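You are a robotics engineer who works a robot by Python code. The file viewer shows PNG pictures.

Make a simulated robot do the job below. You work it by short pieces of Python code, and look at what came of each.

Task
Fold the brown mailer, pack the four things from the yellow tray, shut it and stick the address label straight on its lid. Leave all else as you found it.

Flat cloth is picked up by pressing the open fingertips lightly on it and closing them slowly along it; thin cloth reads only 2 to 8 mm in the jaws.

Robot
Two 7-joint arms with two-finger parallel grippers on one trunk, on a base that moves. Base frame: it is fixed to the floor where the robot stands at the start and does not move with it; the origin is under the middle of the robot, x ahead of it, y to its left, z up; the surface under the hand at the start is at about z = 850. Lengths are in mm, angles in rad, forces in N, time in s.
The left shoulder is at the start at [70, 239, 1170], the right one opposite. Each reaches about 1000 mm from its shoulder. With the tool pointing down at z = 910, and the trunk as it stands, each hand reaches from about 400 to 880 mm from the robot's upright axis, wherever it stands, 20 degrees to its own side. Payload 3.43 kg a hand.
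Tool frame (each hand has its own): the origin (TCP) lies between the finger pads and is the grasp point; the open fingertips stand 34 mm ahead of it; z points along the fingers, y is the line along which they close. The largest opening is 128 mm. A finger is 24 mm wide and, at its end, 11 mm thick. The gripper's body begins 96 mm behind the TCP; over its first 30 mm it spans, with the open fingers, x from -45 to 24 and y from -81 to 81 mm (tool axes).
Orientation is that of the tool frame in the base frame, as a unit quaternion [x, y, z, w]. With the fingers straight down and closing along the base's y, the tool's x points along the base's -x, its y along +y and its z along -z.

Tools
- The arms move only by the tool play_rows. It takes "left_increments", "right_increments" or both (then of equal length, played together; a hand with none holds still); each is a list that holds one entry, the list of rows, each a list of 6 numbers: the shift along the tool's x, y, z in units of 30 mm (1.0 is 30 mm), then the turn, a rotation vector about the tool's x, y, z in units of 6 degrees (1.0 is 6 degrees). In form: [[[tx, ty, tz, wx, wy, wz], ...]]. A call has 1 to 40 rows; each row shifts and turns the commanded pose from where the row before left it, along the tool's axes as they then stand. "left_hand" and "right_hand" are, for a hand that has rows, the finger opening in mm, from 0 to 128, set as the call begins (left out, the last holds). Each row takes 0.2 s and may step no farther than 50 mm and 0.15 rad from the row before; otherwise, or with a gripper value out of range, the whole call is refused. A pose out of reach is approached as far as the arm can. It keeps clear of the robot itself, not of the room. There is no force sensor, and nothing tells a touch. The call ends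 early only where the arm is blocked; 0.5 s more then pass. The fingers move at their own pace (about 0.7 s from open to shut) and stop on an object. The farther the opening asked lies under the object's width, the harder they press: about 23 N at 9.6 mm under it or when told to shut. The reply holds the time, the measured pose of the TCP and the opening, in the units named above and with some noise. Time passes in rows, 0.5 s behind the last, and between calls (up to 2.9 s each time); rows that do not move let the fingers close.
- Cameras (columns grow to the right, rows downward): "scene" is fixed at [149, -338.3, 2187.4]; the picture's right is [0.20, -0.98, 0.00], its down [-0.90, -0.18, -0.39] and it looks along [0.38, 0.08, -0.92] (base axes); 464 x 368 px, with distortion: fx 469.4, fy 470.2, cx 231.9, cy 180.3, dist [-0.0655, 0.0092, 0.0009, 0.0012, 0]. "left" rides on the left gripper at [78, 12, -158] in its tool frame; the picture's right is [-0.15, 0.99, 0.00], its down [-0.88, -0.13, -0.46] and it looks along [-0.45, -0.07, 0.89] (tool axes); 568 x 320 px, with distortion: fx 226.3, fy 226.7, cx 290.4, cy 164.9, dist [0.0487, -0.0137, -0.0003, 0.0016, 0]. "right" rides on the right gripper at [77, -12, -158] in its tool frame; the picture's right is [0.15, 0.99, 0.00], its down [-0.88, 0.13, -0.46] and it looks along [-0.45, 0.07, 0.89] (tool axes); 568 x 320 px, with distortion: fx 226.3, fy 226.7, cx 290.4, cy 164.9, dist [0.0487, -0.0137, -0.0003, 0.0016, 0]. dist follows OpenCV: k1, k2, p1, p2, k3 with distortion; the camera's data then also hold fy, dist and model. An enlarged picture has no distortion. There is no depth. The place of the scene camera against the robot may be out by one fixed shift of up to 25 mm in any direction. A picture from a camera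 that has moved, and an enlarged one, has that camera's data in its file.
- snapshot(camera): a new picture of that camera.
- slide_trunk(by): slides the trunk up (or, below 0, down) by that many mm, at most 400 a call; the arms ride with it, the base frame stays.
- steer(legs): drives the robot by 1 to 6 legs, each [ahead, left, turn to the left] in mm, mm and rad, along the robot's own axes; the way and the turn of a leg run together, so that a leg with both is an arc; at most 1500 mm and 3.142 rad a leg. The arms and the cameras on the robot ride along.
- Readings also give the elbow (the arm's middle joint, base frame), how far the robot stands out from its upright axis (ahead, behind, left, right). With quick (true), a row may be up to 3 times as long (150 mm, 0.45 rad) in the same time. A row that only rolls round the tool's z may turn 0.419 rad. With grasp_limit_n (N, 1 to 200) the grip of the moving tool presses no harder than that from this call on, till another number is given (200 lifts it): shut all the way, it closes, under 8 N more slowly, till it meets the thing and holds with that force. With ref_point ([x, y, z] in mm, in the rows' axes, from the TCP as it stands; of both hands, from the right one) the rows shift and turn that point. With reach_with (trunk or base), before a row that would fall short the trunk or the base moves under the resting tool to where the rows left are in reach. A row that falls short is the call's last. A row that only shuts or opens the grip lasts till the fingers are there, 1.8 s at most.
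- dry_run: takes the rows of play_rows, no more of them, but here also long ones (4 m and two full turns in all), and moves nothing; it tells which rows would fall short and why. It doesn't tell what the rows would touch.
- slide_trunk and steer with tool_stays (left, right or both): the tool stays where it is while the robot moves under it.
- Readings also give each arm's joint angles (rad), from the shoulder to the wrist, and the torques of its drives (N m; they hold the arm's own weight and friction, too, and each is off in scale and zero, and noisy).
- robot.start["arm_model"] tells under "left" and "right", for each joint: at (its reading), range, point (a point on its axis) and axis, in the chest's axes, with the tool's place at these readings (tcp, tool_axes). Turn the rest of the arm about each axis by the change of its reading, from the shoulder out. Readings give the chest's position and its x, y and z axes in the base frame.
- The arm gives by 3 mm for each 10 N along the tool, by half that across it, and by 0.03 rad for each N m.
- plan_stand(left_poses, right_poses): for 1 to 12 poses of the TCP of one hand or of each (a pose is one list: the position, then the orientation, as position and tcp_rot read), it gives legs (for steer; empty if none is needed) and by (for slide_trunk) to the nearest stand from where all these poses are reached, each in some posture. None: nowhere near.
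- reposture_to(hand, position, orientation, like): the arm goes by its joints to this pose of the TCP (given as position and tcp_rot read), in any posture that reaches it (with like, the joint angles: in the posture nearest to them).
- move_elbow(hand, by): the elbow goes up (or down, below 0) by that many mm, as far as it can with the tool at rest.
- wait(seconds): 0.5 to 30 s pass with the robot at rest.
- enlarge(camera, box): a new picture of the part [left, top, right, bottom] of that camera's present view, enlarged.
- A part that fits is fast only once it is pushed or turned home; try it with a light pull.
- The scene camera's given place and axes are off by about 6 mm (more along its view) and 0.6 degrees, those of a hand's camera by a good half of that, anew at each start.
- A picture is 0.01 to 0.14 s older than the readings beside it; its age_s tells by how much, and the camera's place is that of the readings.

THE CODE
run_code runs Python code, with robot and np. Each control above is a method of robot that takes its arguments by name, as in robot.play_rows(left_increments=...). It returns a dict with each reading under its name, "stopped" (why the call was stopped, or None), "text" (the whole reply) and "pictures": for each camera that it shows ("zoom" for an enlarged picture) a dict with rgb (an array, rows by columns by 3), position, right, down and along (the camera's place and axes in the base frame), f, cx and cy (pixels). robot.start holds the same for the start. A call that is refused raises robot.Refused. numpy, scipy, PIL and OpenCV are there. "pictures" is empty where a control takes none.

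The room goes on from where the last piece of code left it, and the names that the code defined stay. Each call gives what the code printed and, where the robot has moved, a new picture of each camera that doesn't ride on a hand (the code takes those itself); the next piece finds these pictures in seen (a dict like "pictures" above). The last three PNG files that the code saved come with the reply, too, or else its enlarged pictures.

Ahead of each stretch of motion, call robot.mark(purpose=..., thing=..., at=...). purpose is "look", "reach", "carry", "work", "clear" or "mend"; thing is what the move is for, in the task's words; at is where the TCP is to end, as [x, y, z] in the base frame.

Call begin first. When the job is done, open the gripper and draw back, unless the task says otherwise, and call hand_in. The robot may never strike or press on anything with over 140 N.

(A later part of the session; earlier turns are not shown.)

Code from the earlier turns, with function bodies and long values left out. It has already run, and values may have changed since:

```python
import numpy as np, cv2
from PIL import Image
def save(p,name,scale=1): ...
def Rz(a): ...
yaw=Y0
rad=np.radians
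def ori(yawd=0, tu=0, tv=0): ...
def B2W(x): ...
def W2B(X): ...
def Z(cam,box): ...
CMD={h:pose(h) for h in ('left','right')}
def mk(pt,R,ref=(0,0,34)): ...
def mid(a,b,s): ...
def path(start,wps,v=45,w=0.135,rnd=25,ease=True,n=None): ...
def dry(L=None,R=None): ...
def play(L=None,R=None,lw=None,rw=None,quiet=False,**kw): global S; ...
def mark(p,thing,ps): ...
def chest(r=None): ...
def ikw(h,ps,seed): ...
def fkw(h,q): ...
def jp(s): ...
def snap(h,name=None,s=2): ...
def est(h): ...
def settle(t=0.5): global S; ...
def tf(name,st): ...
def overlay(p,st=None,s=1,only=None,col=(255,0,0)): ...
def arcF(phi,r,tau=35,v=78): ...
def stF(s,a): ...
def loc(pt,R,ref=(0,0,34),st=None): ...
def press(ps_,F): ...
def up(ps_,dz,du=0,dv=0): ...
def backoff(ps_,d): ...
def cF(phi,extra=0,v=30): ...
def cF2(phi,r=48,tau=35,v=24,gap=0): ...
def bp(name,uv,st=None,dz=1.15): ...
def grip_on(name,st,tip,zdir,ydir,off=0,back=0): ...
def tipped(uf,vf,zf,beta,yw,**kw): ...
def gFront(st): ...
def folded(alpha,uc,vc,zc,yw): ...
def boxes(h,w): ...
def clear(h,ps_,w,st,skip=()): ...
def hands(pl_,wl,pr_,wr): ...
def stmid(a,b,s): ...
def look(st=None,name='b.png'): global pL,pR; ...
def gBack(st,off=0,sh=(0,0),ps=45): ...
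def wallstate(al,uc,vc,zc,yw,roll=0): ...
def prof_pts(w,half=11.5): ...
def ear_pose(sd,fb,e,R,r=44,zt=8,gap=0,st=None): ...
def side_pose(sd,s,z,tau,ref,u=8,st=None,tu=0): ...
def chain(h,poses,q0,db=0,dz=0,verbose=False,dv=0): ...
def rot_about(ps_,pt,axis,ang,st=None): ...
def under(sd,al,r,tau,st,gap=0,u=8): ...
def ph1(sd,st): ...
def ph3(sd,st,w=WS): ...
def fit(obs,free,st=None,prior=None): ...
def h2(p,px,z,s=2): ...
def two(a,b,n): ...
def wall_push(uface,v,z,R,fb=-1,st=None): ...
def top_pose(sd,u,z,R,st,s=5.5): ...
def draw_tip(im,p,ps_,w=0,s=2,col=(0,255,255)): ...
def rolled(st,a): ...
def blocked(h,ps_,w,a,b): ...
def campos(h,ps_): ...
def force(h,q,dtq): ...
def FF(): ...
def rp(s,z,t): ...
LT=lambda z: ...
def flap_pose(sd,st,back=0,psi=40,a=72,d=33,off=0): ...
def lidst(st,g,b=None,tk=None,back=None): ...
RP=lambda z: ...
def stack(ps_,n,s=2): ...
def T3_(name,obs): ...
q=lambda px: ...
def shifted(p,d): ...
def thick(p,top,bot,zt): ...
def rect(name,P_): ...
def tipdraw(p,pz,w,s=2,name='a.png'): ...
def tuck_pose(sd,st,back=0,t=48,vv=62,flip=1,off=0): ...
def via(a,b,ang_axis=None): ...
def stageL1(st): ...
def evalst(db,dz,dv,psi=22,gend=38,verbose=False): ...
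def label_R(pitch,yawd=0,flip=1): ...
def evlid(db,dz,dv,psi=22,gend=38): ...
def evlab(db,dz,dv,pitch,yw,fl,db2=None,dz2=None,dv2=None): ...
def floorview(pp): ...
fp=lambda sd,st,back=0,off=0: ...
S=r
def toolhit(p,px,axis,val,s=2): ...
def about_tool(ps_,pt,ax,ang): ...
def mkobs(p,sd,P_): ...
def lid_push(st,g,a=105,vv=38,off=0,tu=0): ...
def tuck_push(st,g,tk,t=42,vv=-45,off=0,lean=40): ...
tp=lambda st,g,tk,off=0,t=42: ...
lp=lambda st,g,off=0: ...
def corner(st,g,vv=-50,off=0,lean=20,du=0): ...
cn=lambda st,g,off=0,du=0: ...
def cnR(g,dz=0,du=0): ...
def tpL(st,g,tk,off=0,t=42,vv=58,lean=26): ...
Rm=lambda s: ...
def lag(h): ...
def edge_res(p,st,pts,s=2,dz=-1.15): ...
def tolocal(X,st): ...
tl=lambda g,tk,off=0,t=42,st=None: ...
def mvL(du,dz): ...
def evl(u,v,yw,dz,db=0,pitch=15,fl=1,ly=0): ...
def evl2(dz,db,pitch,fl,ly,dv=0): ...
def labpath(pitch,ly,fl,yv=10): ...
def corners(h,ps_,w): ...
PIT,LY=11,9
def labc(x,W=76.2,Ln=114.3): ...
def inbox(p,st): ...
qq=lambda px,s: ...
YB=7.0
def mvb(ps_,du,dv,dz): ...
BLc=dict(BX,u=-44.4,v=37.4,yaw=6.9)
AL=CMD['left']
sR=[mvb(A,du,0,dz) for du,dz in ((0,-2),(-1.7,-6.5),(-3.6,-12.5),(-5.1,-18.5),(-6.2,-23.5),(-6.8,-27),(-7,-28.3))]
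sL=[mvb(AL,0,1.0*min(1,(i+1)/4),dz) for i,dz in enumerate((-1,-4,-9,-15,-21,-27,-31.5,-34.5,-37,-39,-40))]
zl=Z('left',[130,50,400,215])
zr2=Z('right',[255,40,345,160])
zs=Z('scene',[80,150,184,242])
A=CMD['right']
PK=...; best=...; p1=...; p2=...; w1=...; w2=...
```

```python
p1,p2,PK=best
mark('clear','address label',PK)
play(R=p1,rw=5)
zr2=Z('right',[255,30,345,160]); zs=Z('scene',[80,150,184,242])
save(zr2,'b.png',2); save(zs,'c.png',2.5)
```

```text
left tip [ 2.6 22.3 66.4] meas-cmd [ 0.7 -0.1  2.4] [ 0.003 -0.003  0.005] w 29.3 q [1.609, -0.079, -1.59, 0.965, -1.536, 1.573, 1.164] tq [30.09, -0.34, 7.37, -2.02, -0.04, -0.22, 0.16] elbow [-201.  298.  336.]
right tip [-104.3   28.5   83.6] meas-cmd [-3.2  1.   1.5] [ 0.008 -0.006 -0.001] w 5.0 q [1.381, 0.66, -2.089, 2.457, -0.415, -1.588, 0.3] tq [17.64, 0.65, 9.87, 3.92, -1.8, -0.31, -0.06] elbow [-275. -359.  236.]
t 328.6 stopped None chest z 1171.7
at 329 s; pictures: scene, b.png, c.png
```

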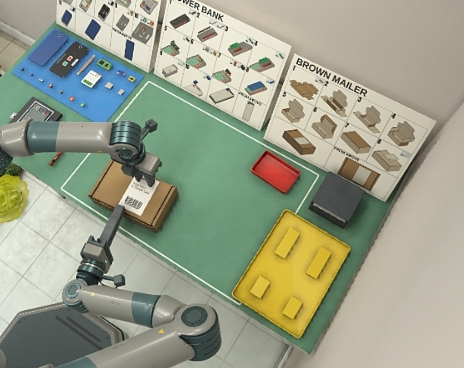

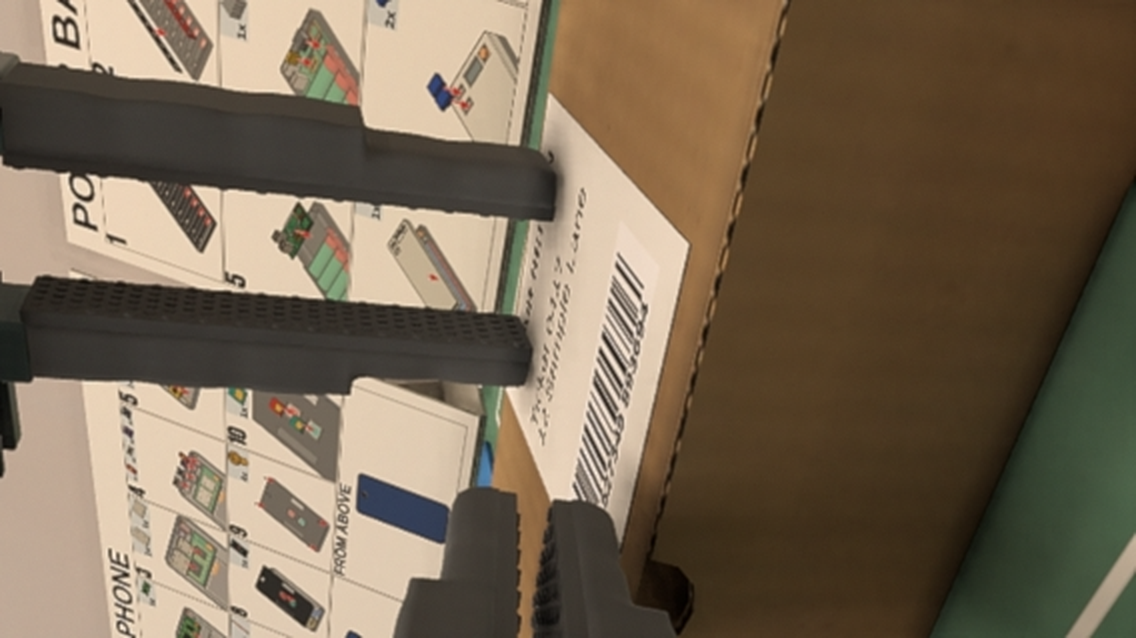

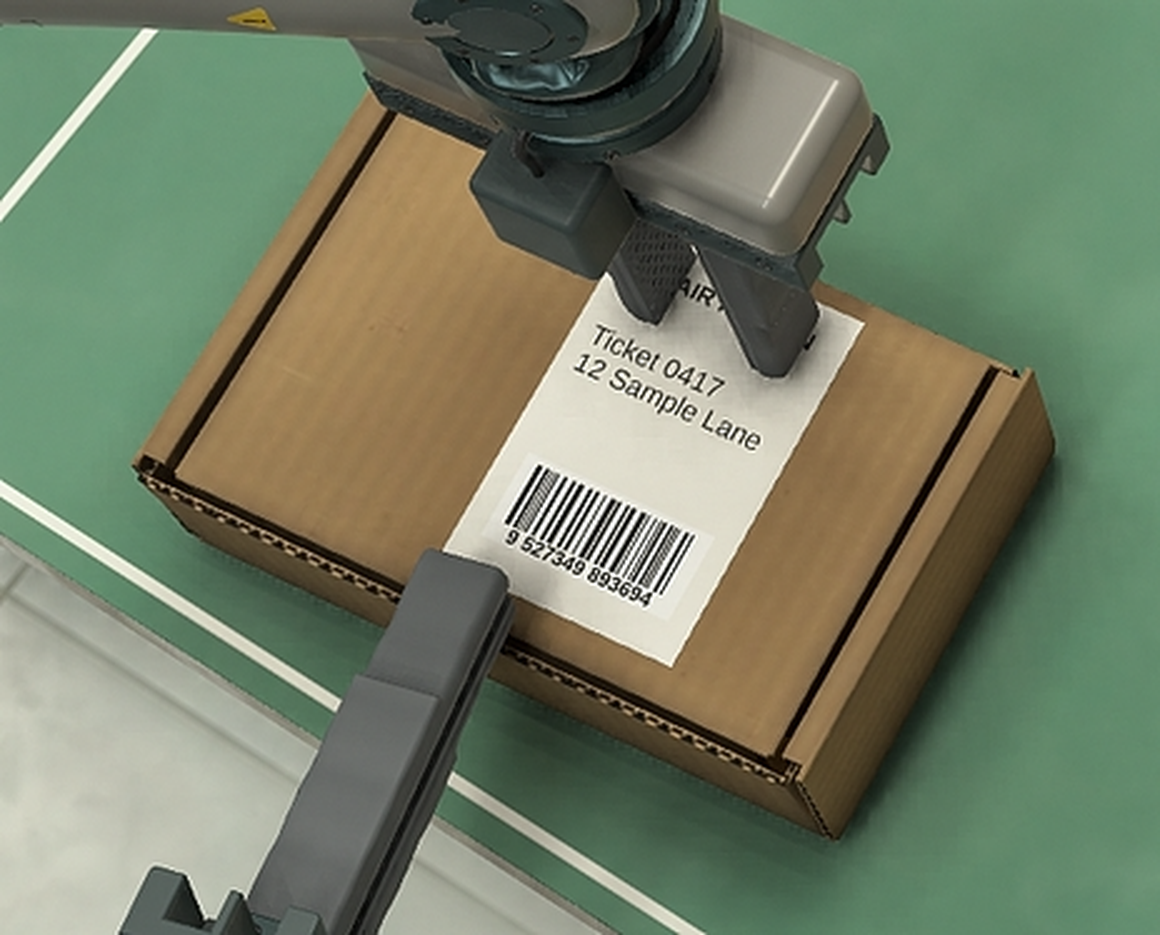

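```python
AL=CMD['left']
def dab(u0,u1,depth):
    return [mvb(AL,u0-44,0,2),mvb(AL,u0-44+(u1-u0)*0.15,0,9),mvb(AL,u0-44+(u1-u0)*0.85,0,9),mvb(AL,u1-44,0,4),mvb(AL,u1-44,0,0),mvb(AL,u1-44,0,-depth),mvb(AL,u1-44,0,-depth)]
sL=[mvb(AL,0,0,-2)]*3+dab(44,14,2.5)
print(min(hands(a,30,p2[min(i,len(p2)-1)],5) for i,a in enumerate(sL)))
mark('work','address label',sL[-1])
if dry(L=sL,R=p2): play(L=sL,R=p2)
zs=Z('scene',[80,150,184,242]); save(zs,'c.png',2.5); pR=snap('right'); pL=snap('left'); two(pR,pL,'b.png')
```

```text
(49.6, 'body', 'shank-')
dry: every row is in reach
left tip [-27.7  18.7  64.3] meas-cmd [0.  0.  2.8] [ 0.    -0.008  0.005] w 29.6 q [1.611, -0.035, -1.588, 1.126, -1.538, 1.564, 1.279] tq [27.31, 0.21, 6.07, -1.62, 0.21, 0.57, 0.13] elbow [-199.  315.  338.]
right tip [ -34.5 -160.7  151.2] meas-cmd [0.7 2.  1.1] [ 0.006 -0.003  0.002] w 5.0 q [2.114, 1.086, -2.152, 2.016, 1.532, -0.733, -0.827] tq [17.72, -6.3, 14.57, -1.98, -0.39, 1.03, 0.05] elbow [-421. -482.  421.]
t 331.0 stopped None chest z 1170.7
at 331 s; pictures: scene, c.png, b.png
```

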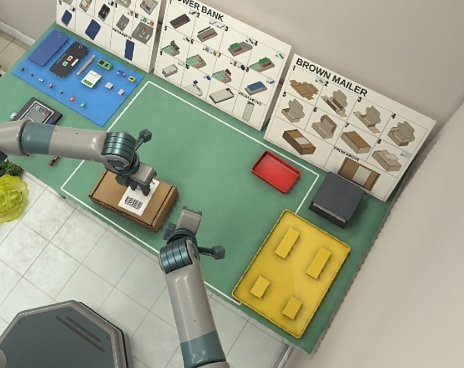

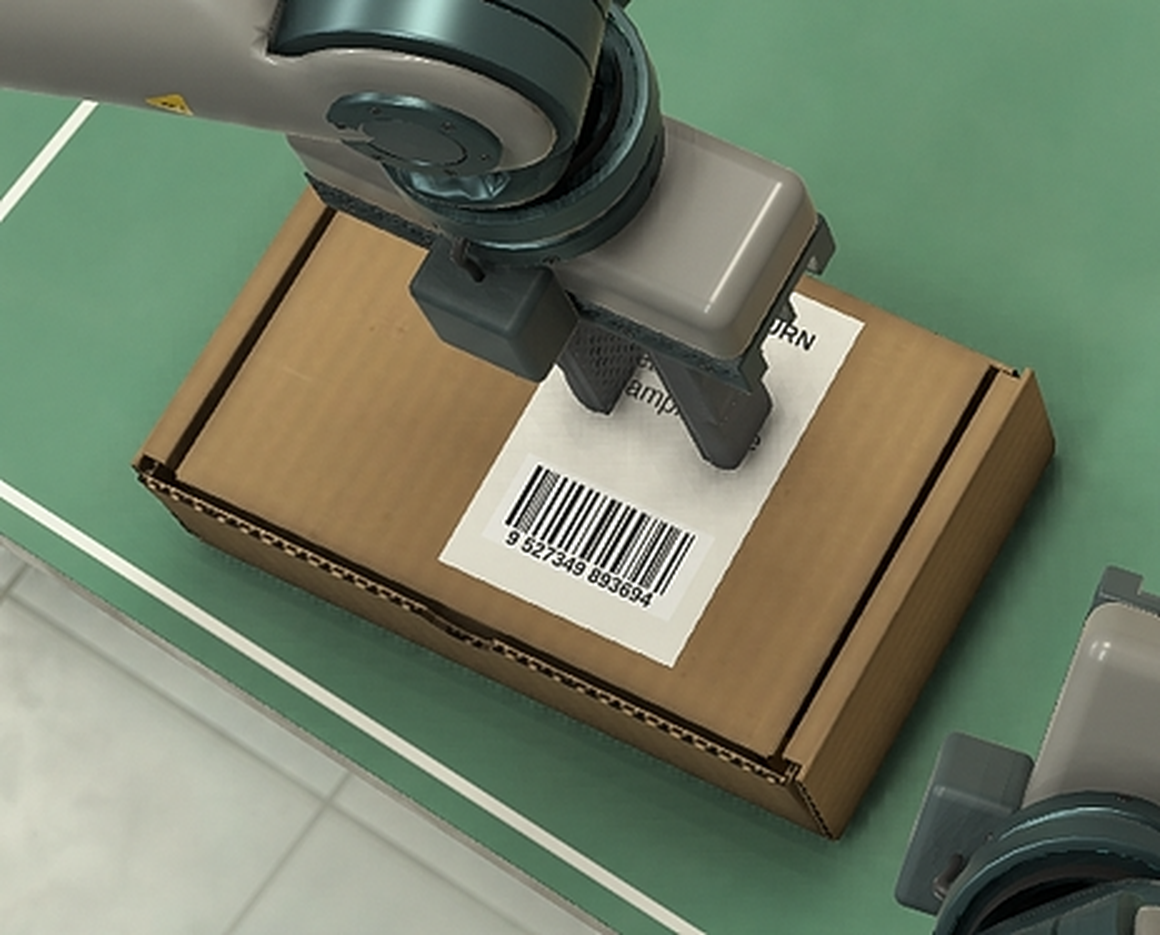

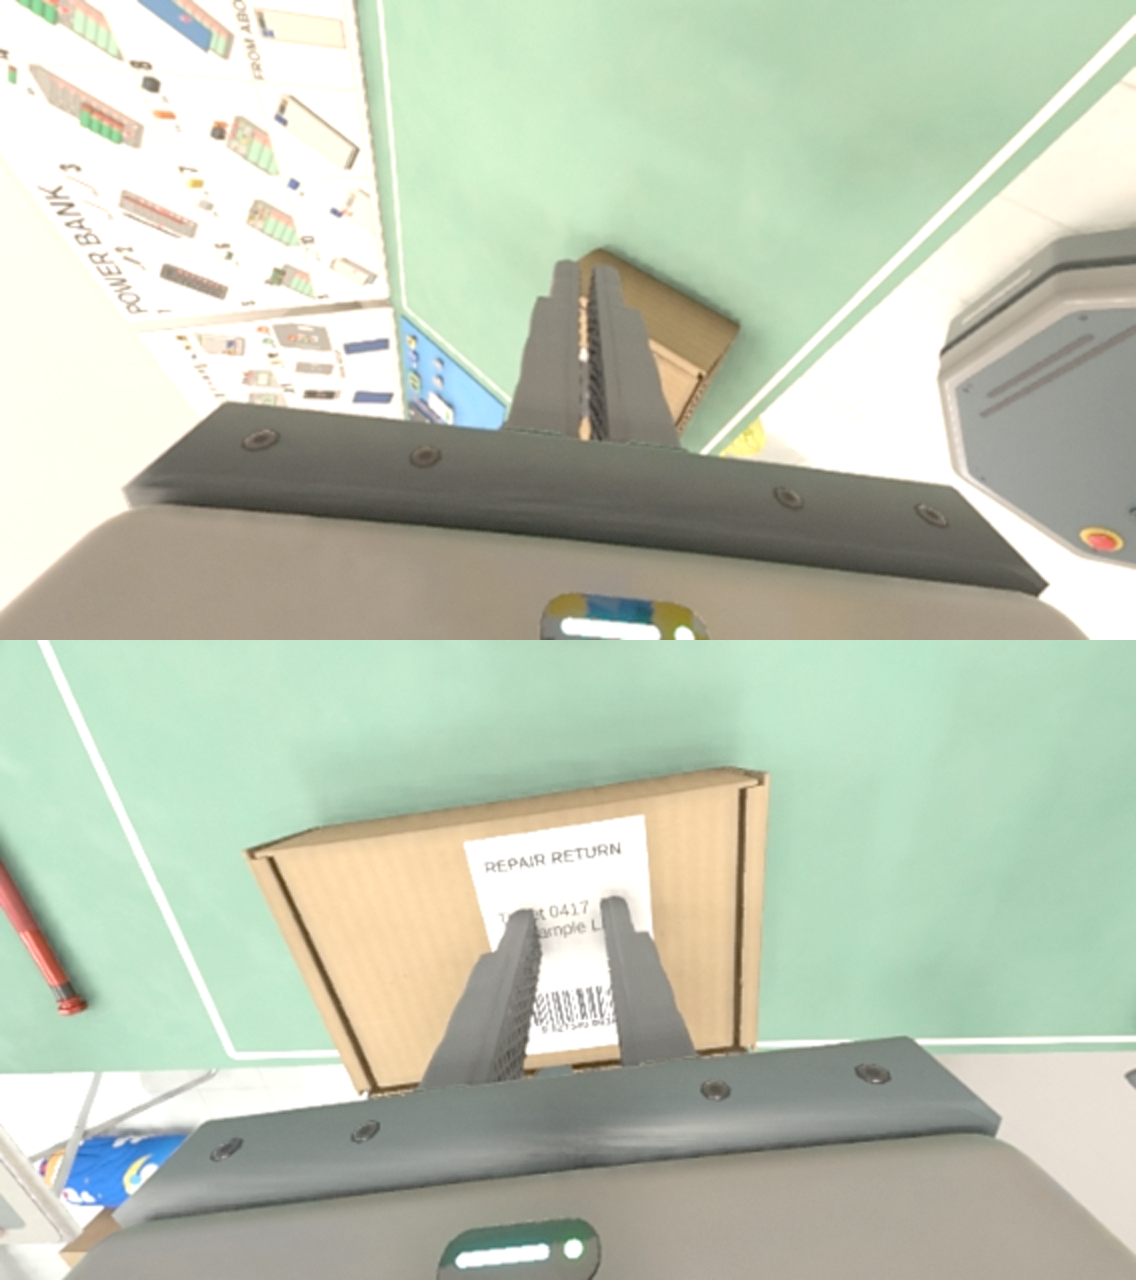

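```python
sL=dab(14,-14,2.5)+dab(-14,-42,3.0)
mark('work','address label',sL[-1])
if dry(L=sL): play(L=sL)
zs=Z('scene',[80,150,184,242]); save(zs,'c.png',2.5)
```

```text
dry: every row is in reach
left tip [-83.6  13.2  62.9] meas-cmd [-0.1  1.3  1.9] [ 0.003 -0.003  0.005] w 29.3 q [1.611, 0.009, -1.59, 1.353, -1.536, 1.56, 1.464] tq [27.96, -0.73, 8.02, -2.3, -0.12, -0.25, 0.17] elbow [-199.  332.  337.]
right tip [ -36.6 -159.2  151. ] meas-cmd [-1.4  3.5  0.9] [ 0.005 -0.005  0.003] w 5.0 q [2.114, 1.084, -2.152, 2.018, 1.531, -0.733, -0.824] tq [17.42, -5.8, 14.43, -2.6, -0.57, 1.29, 0.05] elbow [-420. -482.  422.]
t 334.0 stopped None chest z 1170.7
at 334 s; pictures: scene, c.png
```

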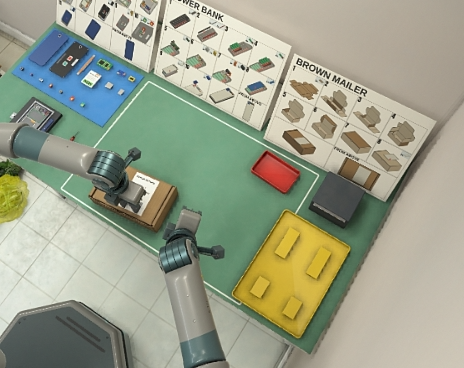

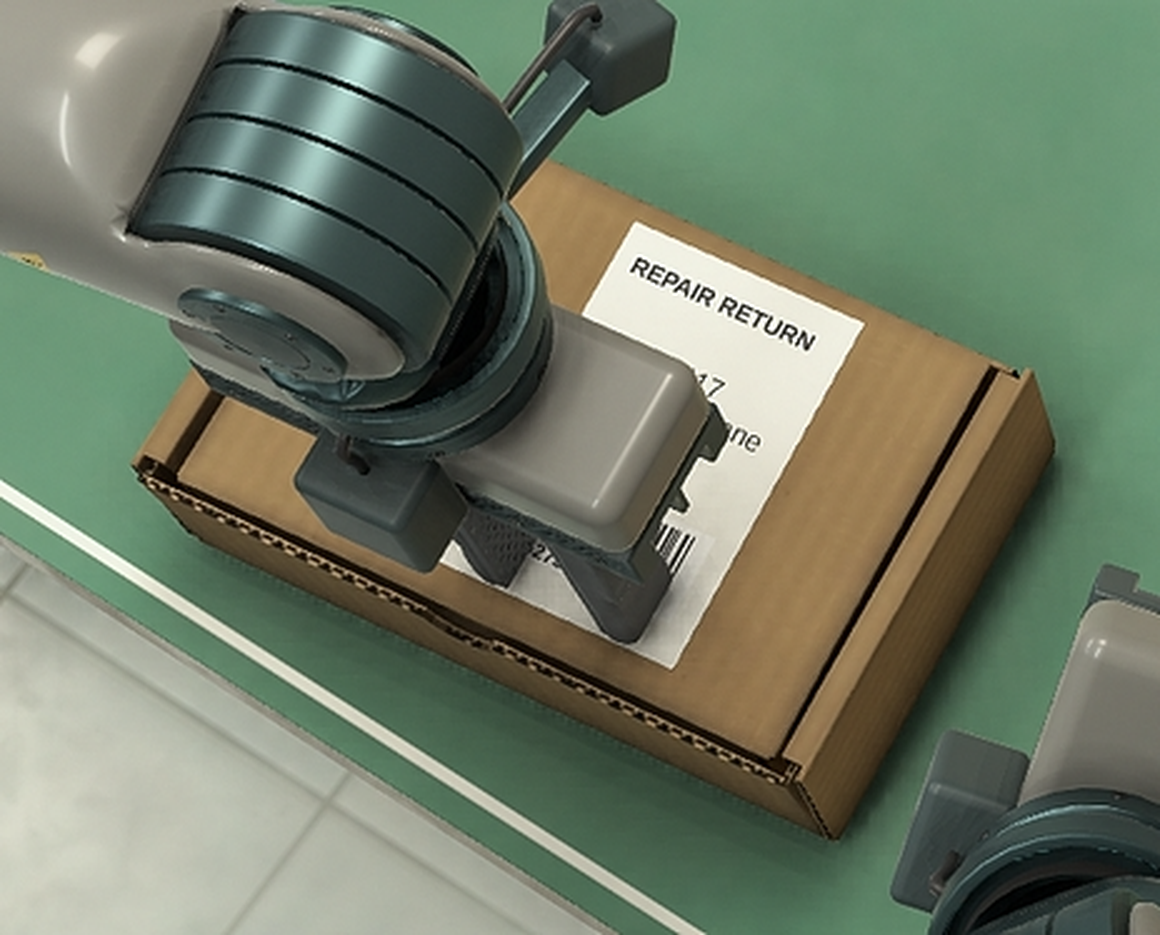

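```python
play(L=[mvb(AL,-86,0,-5),mvb(AL,-86,0,-6.5),mvb(AL,-86,0,-6.5)])
zs=Z('scene',[80,150,184,242]); save(zs,'c.png',2.5)
```

```text
left tip [-83.5  13.2  62.8] meas-cmd [-0.2  1.2  5.3] [ 0.004 -0.007  0.005] w 29.3 q [1.611, 0.007, -1.59, 1.353, -1.539, 1.559, 1.466] tq [24.64, -1.86, 6.19, -2.02, -0.02, -0.47, 0.23] elbow [-199.  332.  337.]
right tip [ -36.8 -159.2  150.9] meas-cmd [-1.6  3.6  0.8] [ 0.005 -0.005  0.003] w 5.0 q [2.112, 1.084, -2.152, 2.016, 1.531, -0.733, -0.826] tq [16.72, -7.04, 14.72, -1.26, -0.47, 1.17, 0.03] elbow [-420. -482.  422.]
t 334.6 stopped None chest z 1170.3
at 335 s; pictures: scene, c.png
```

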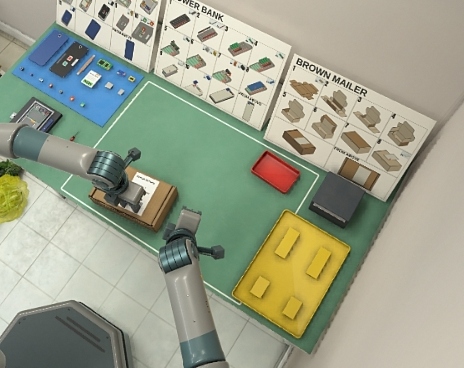

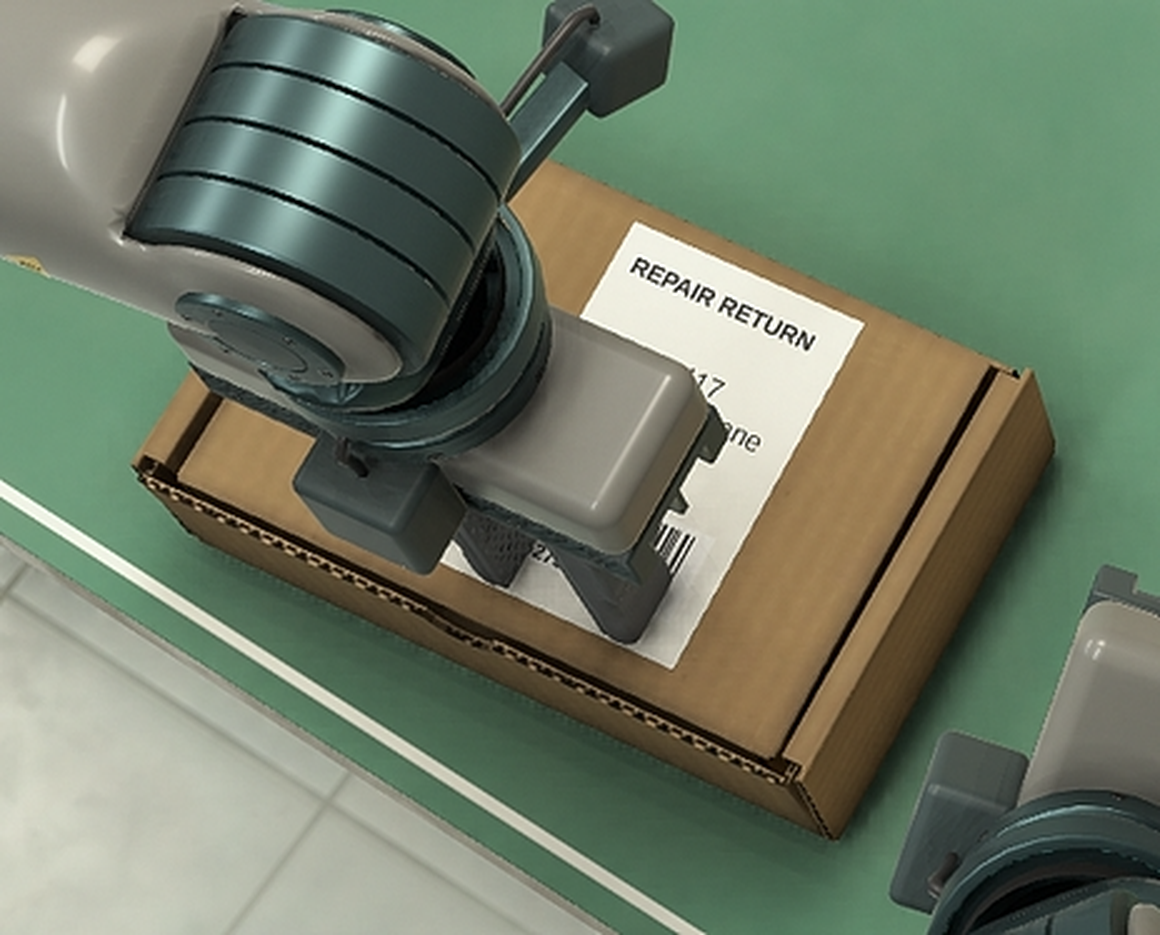

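```python
s0=Z('scene',[112,172,168,228])
play(L=[mvb(AL,-86,0,-3),mvb(AL,-86,0,-1.5),mvb(AL,-86,-2,-1.5),mvb(AL,-86,-4.5,-1.5),mvb(AL,-86,-6,-1.5)])
s1=Z('scene',[112,172,168,228]); Image.fromarray(np.hstack([s0['rgb'],s1['rgb']])).resize((1856,736),Image.LANCZOS).save('a.png')
```

```text
left tip [-82.8   7.5  61.6] meas-cmd [-0.   1.6 -0.9] [ 0.001 -0.004  0.005] w 29.1 q [1.611, -0.007, -1.588, 1.332, -1.534, 1.562, 1.459] tq [29.01, -0.71, 8.09, -2.85, -0.2, -0.33, 0.18] elbow [-198.  328.  337.]
right tip [ -36.4 -159.5  150.7] meas-cmd [-1.2  3.3  0.6] [ 0.005 -0.004  0.002] w 5.0 q [2.114, 1.086, -2.152, 2.018, 1.531, -0.733, -0.824] tq [17.35, -5.11, 13.51, -0.72, -0.62, 1.03, 0.08] elbow [-423. -484.  420.]
t 336.1 stopped None chest z 1170.4
at 336 s; pictures: scene, a.png
```

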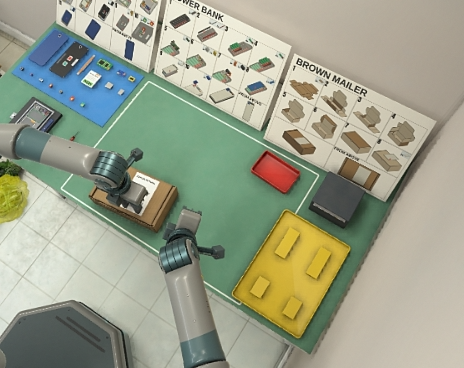

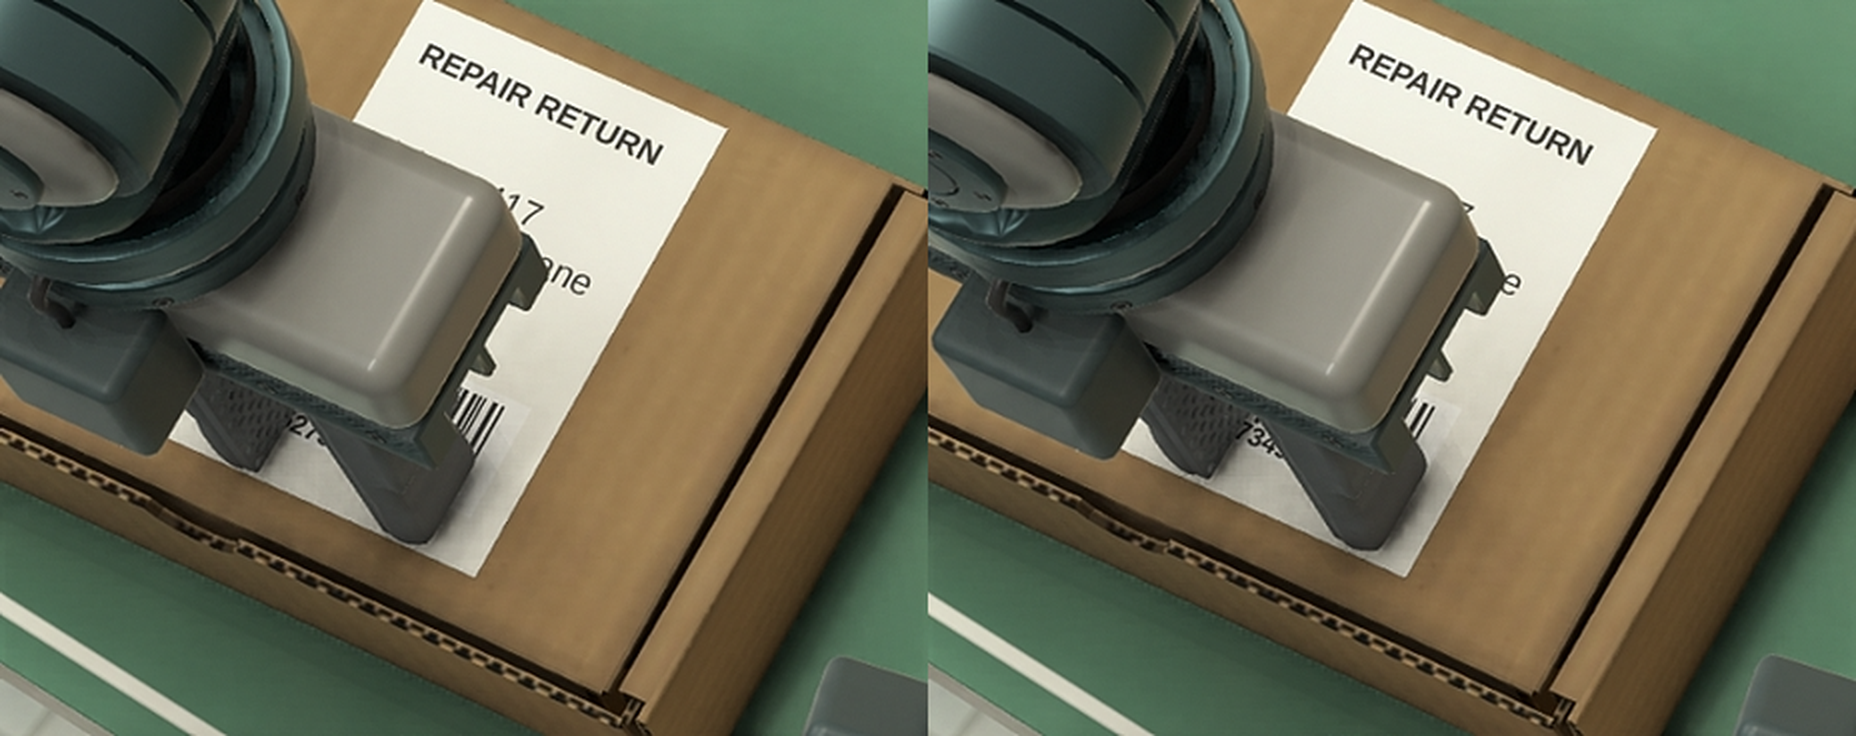

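```python
A=CMD['left']; L0=up(A,22)
LE=mk((-110,175,200),Rz(rad(YB))@ori(170,0,8)); RE=up(CMD['right'],45,-10,-45)
pL_=path(L0,[up(L0,40,-3,15),LE],v=36,rnd=25); pR_=path(CMD['right'],[RE],v=14,n=len(pL_))
ck=chain('right',pR_,S['right_joint angles']); print(ck[:4],min(hands(a,80,b,80) for a,b in zip(pL_,pR_)))
mark('clear','address label',LE)
if ck[3]>-545 and dry(L=[L0]+pL_,R=[CMD['right']]+pR_):
    play(L=[up(A,5),up(A,15),L0],quiet=True)
    play(L=pL_,R=pR_,lw=80,rw=80)
zs=Z('scene',[80,150,184,242]); save(zs,'a.png',2.5)
pL=snap('left'); pR=snap('right'); stack([pL,pR],'b.png')
ps1=robot.snapshot(camera='scene')['pictures']['scene']
Image.fromarray(np.hstack([cv2.resize(x['rgb'],None,fx=2,fy=2,interpolation=cv2.INTER_CUBIC) for x in (robot.start['pictures']['scene'],ps1)])).save('c.png')
```

```text
(0.0, 0.45, 364, -506) (106.8, 'body', 'body')
dry: every row is in reach
left tip [-114.2  175.5  200.1] meas-cmd [-4.2  0.3  0.1] [ 0.006 -0.     0.002] w 79.6 q [1.737, 0.456, -1.396, 1.749, -1.365, 1.649, 1.272] tq [28.91, -1.29, 9.51, -3.45, -0.15, -0.08, 0.27] elbow [-238.  525.  391.]
right tip [ -47.3 -206.7  193.3] meas-cmd [-2.   1.1 -1.8] [ 0.008 -0.     0.   ] w 80.1 q [2.185, 1.19, -2.096, 1.981, 1.691, -0.86, -1.016] tq [16.21, -8.25, 14.28, -1.48, -0.51, 1.03, -0.02] elbow [-463. -505.  412.]
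t 339.4 stopped None chest z 1170.4
[640, 640]
at 339 s; pictures: scene, a.png, b.png, c.png
```

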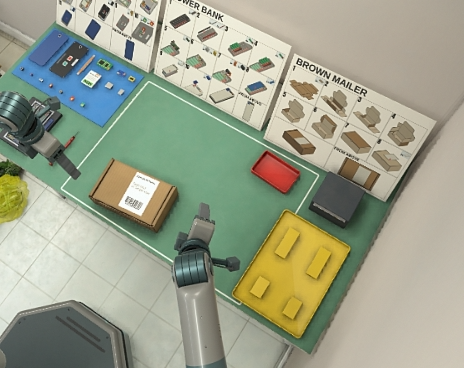

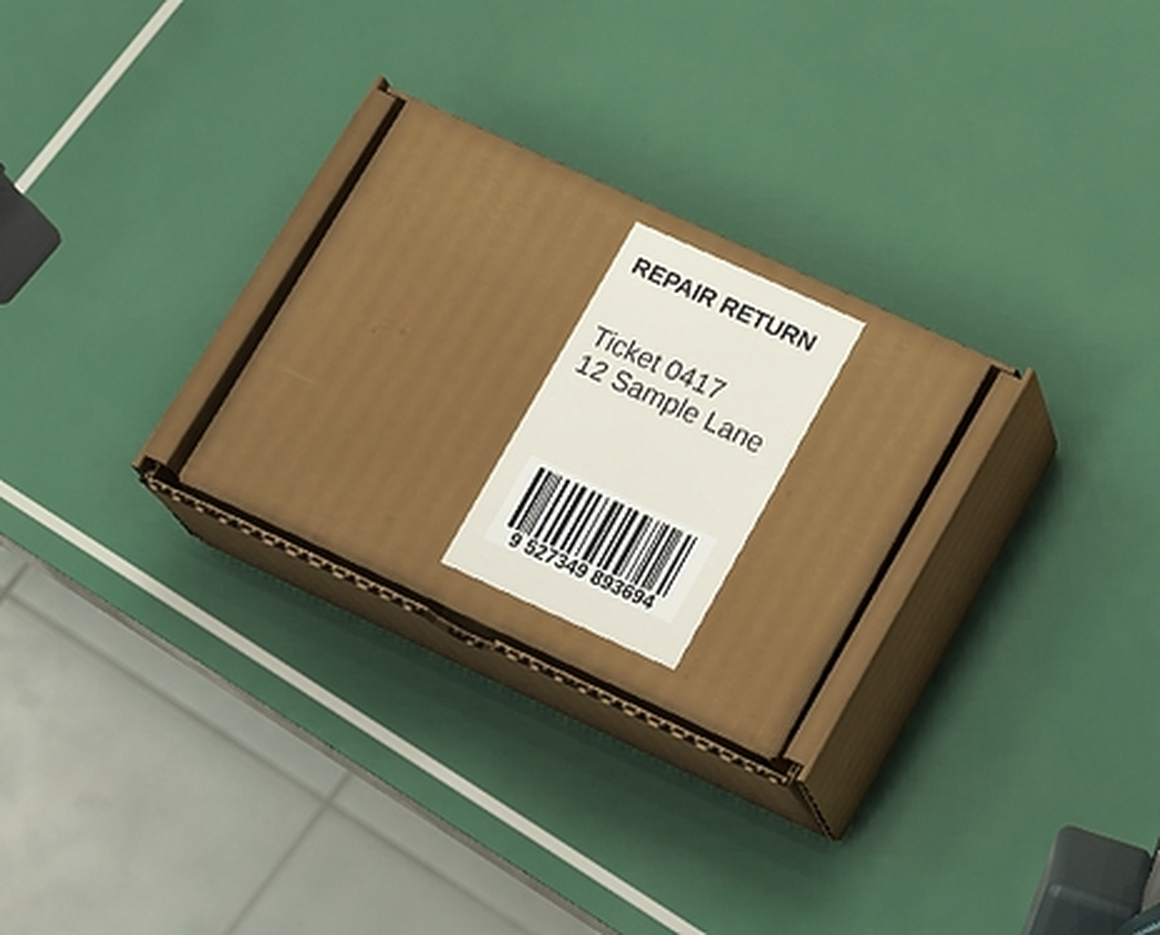

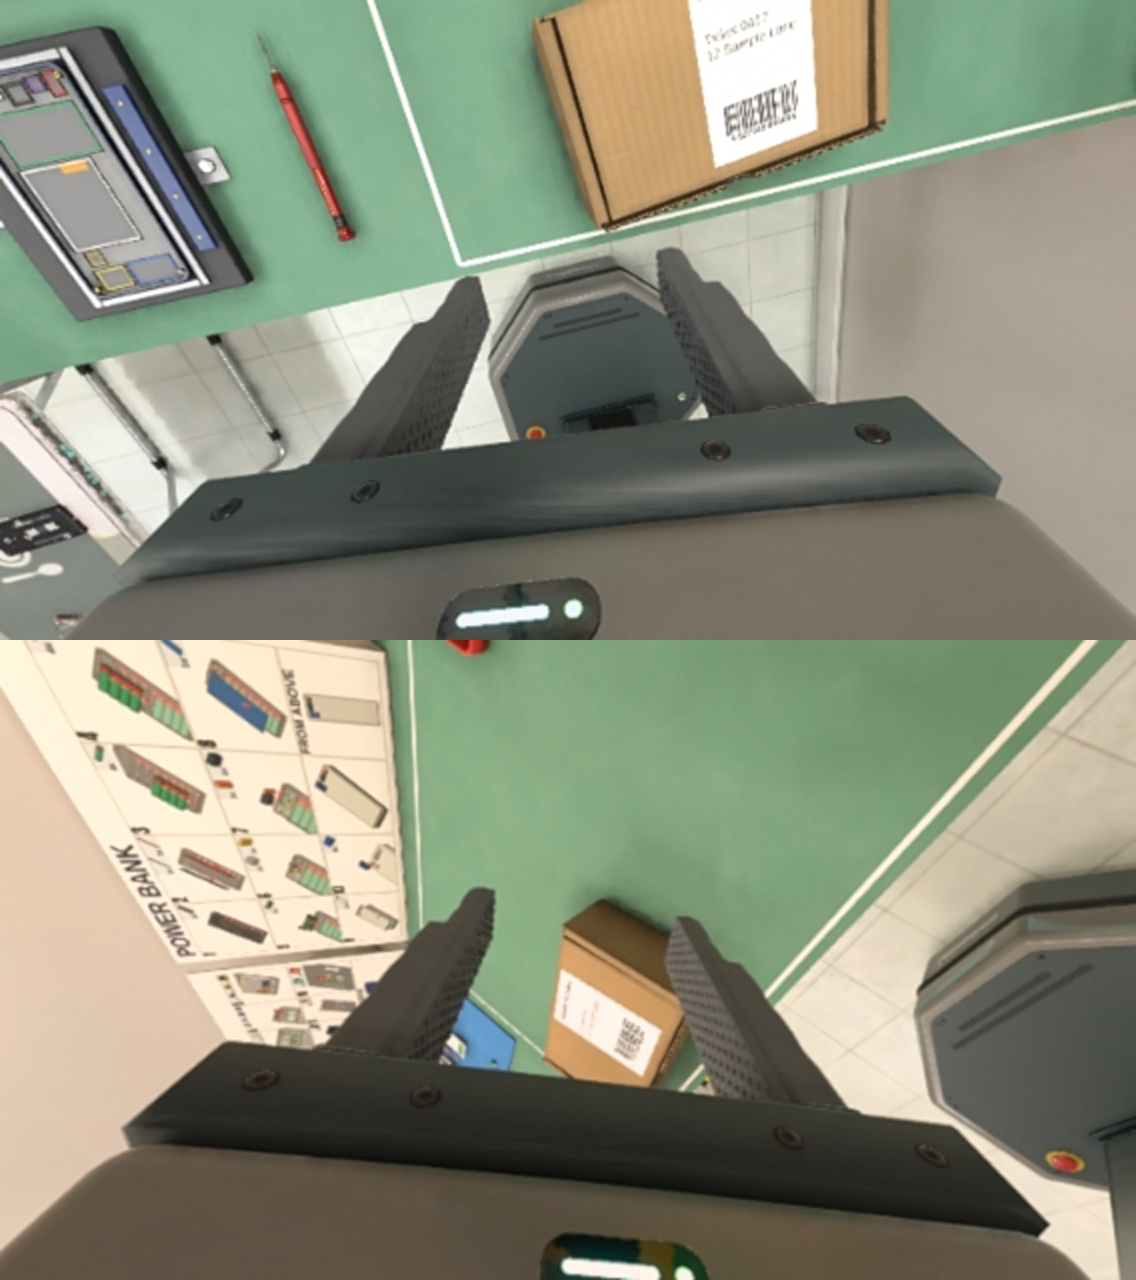

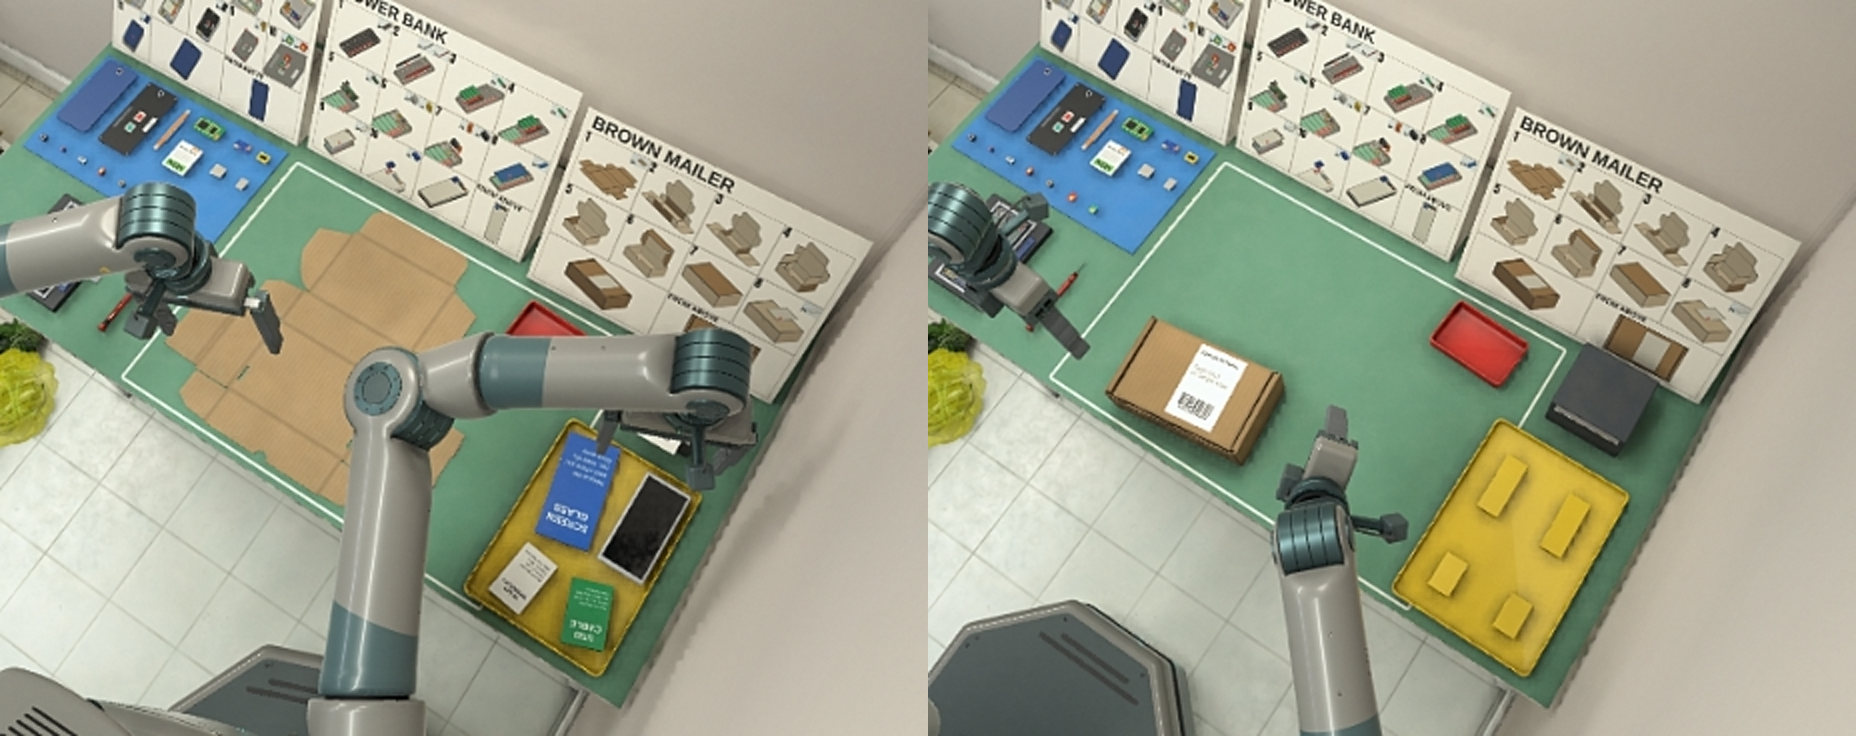

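```python
lid_px=np.float32([(406,100),(991,365),(776,757),(183,482)]); lid_mm=np.float32([(65,97.5),(65,-97.5),(-65,-97.5),(-65,97.5)])
H=cv2.getPerspectiveTransform(lid_px,lid_mm); Lb=cv2.perspectiveTransform(np.float32([[(636,221),(867,323),(678,669),(441,562)]]),H)[0]
print(Lb.round(1)); rect('label on lid',Lb)
r=robot.wait(seconds=3); z2=Z('scene',[80,150,184,242])
print('picture change',np.abs(cv2.GaussianBlur(z2['rgb'],(5,5),0).astype(int)-cv2.GaussianBlur(zs['rgb'],(5,5),0)).max(),r['left_width'],r['right_width']); save(z2,'a.png',2)
```

```text
[[ 60.4  17.7]
 [ 61.2 -58.7]
 [-53.9 -59.5]
 [-54.6  17.9]]
label on lid centre [  3.3 -20.6] len 115.1 wid 76.9 yaw 0.2 0.5
picture change 37 79.6 80.1
at 342 s; pictures: scene, a.png
```

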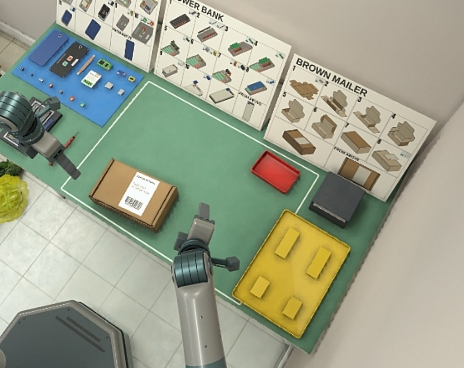

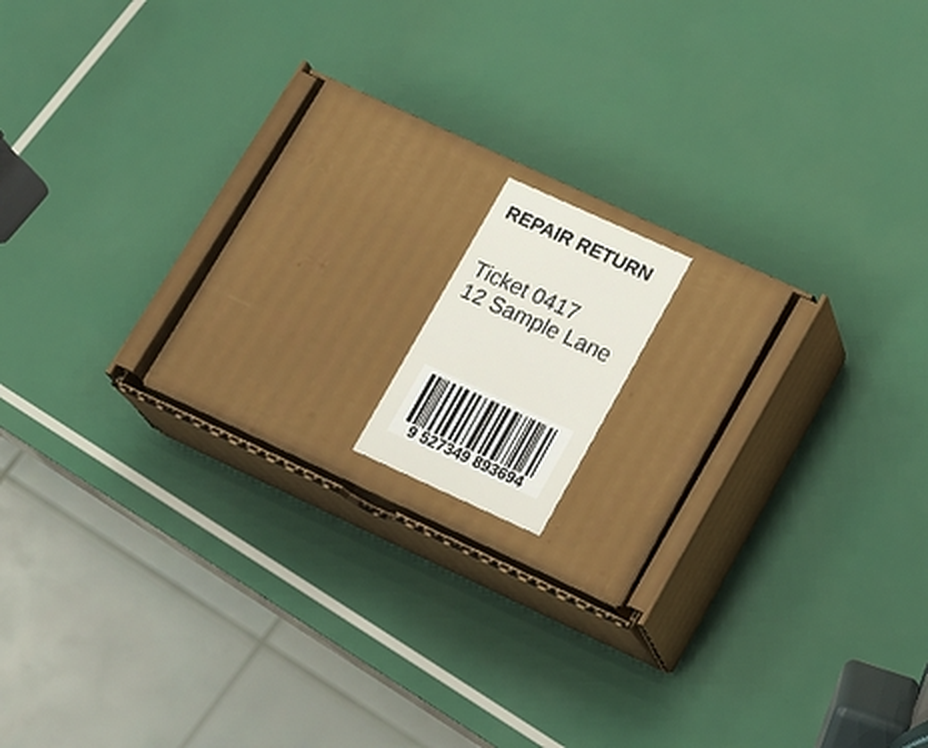

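Request:
hand_in()

```text
Handed in.
```

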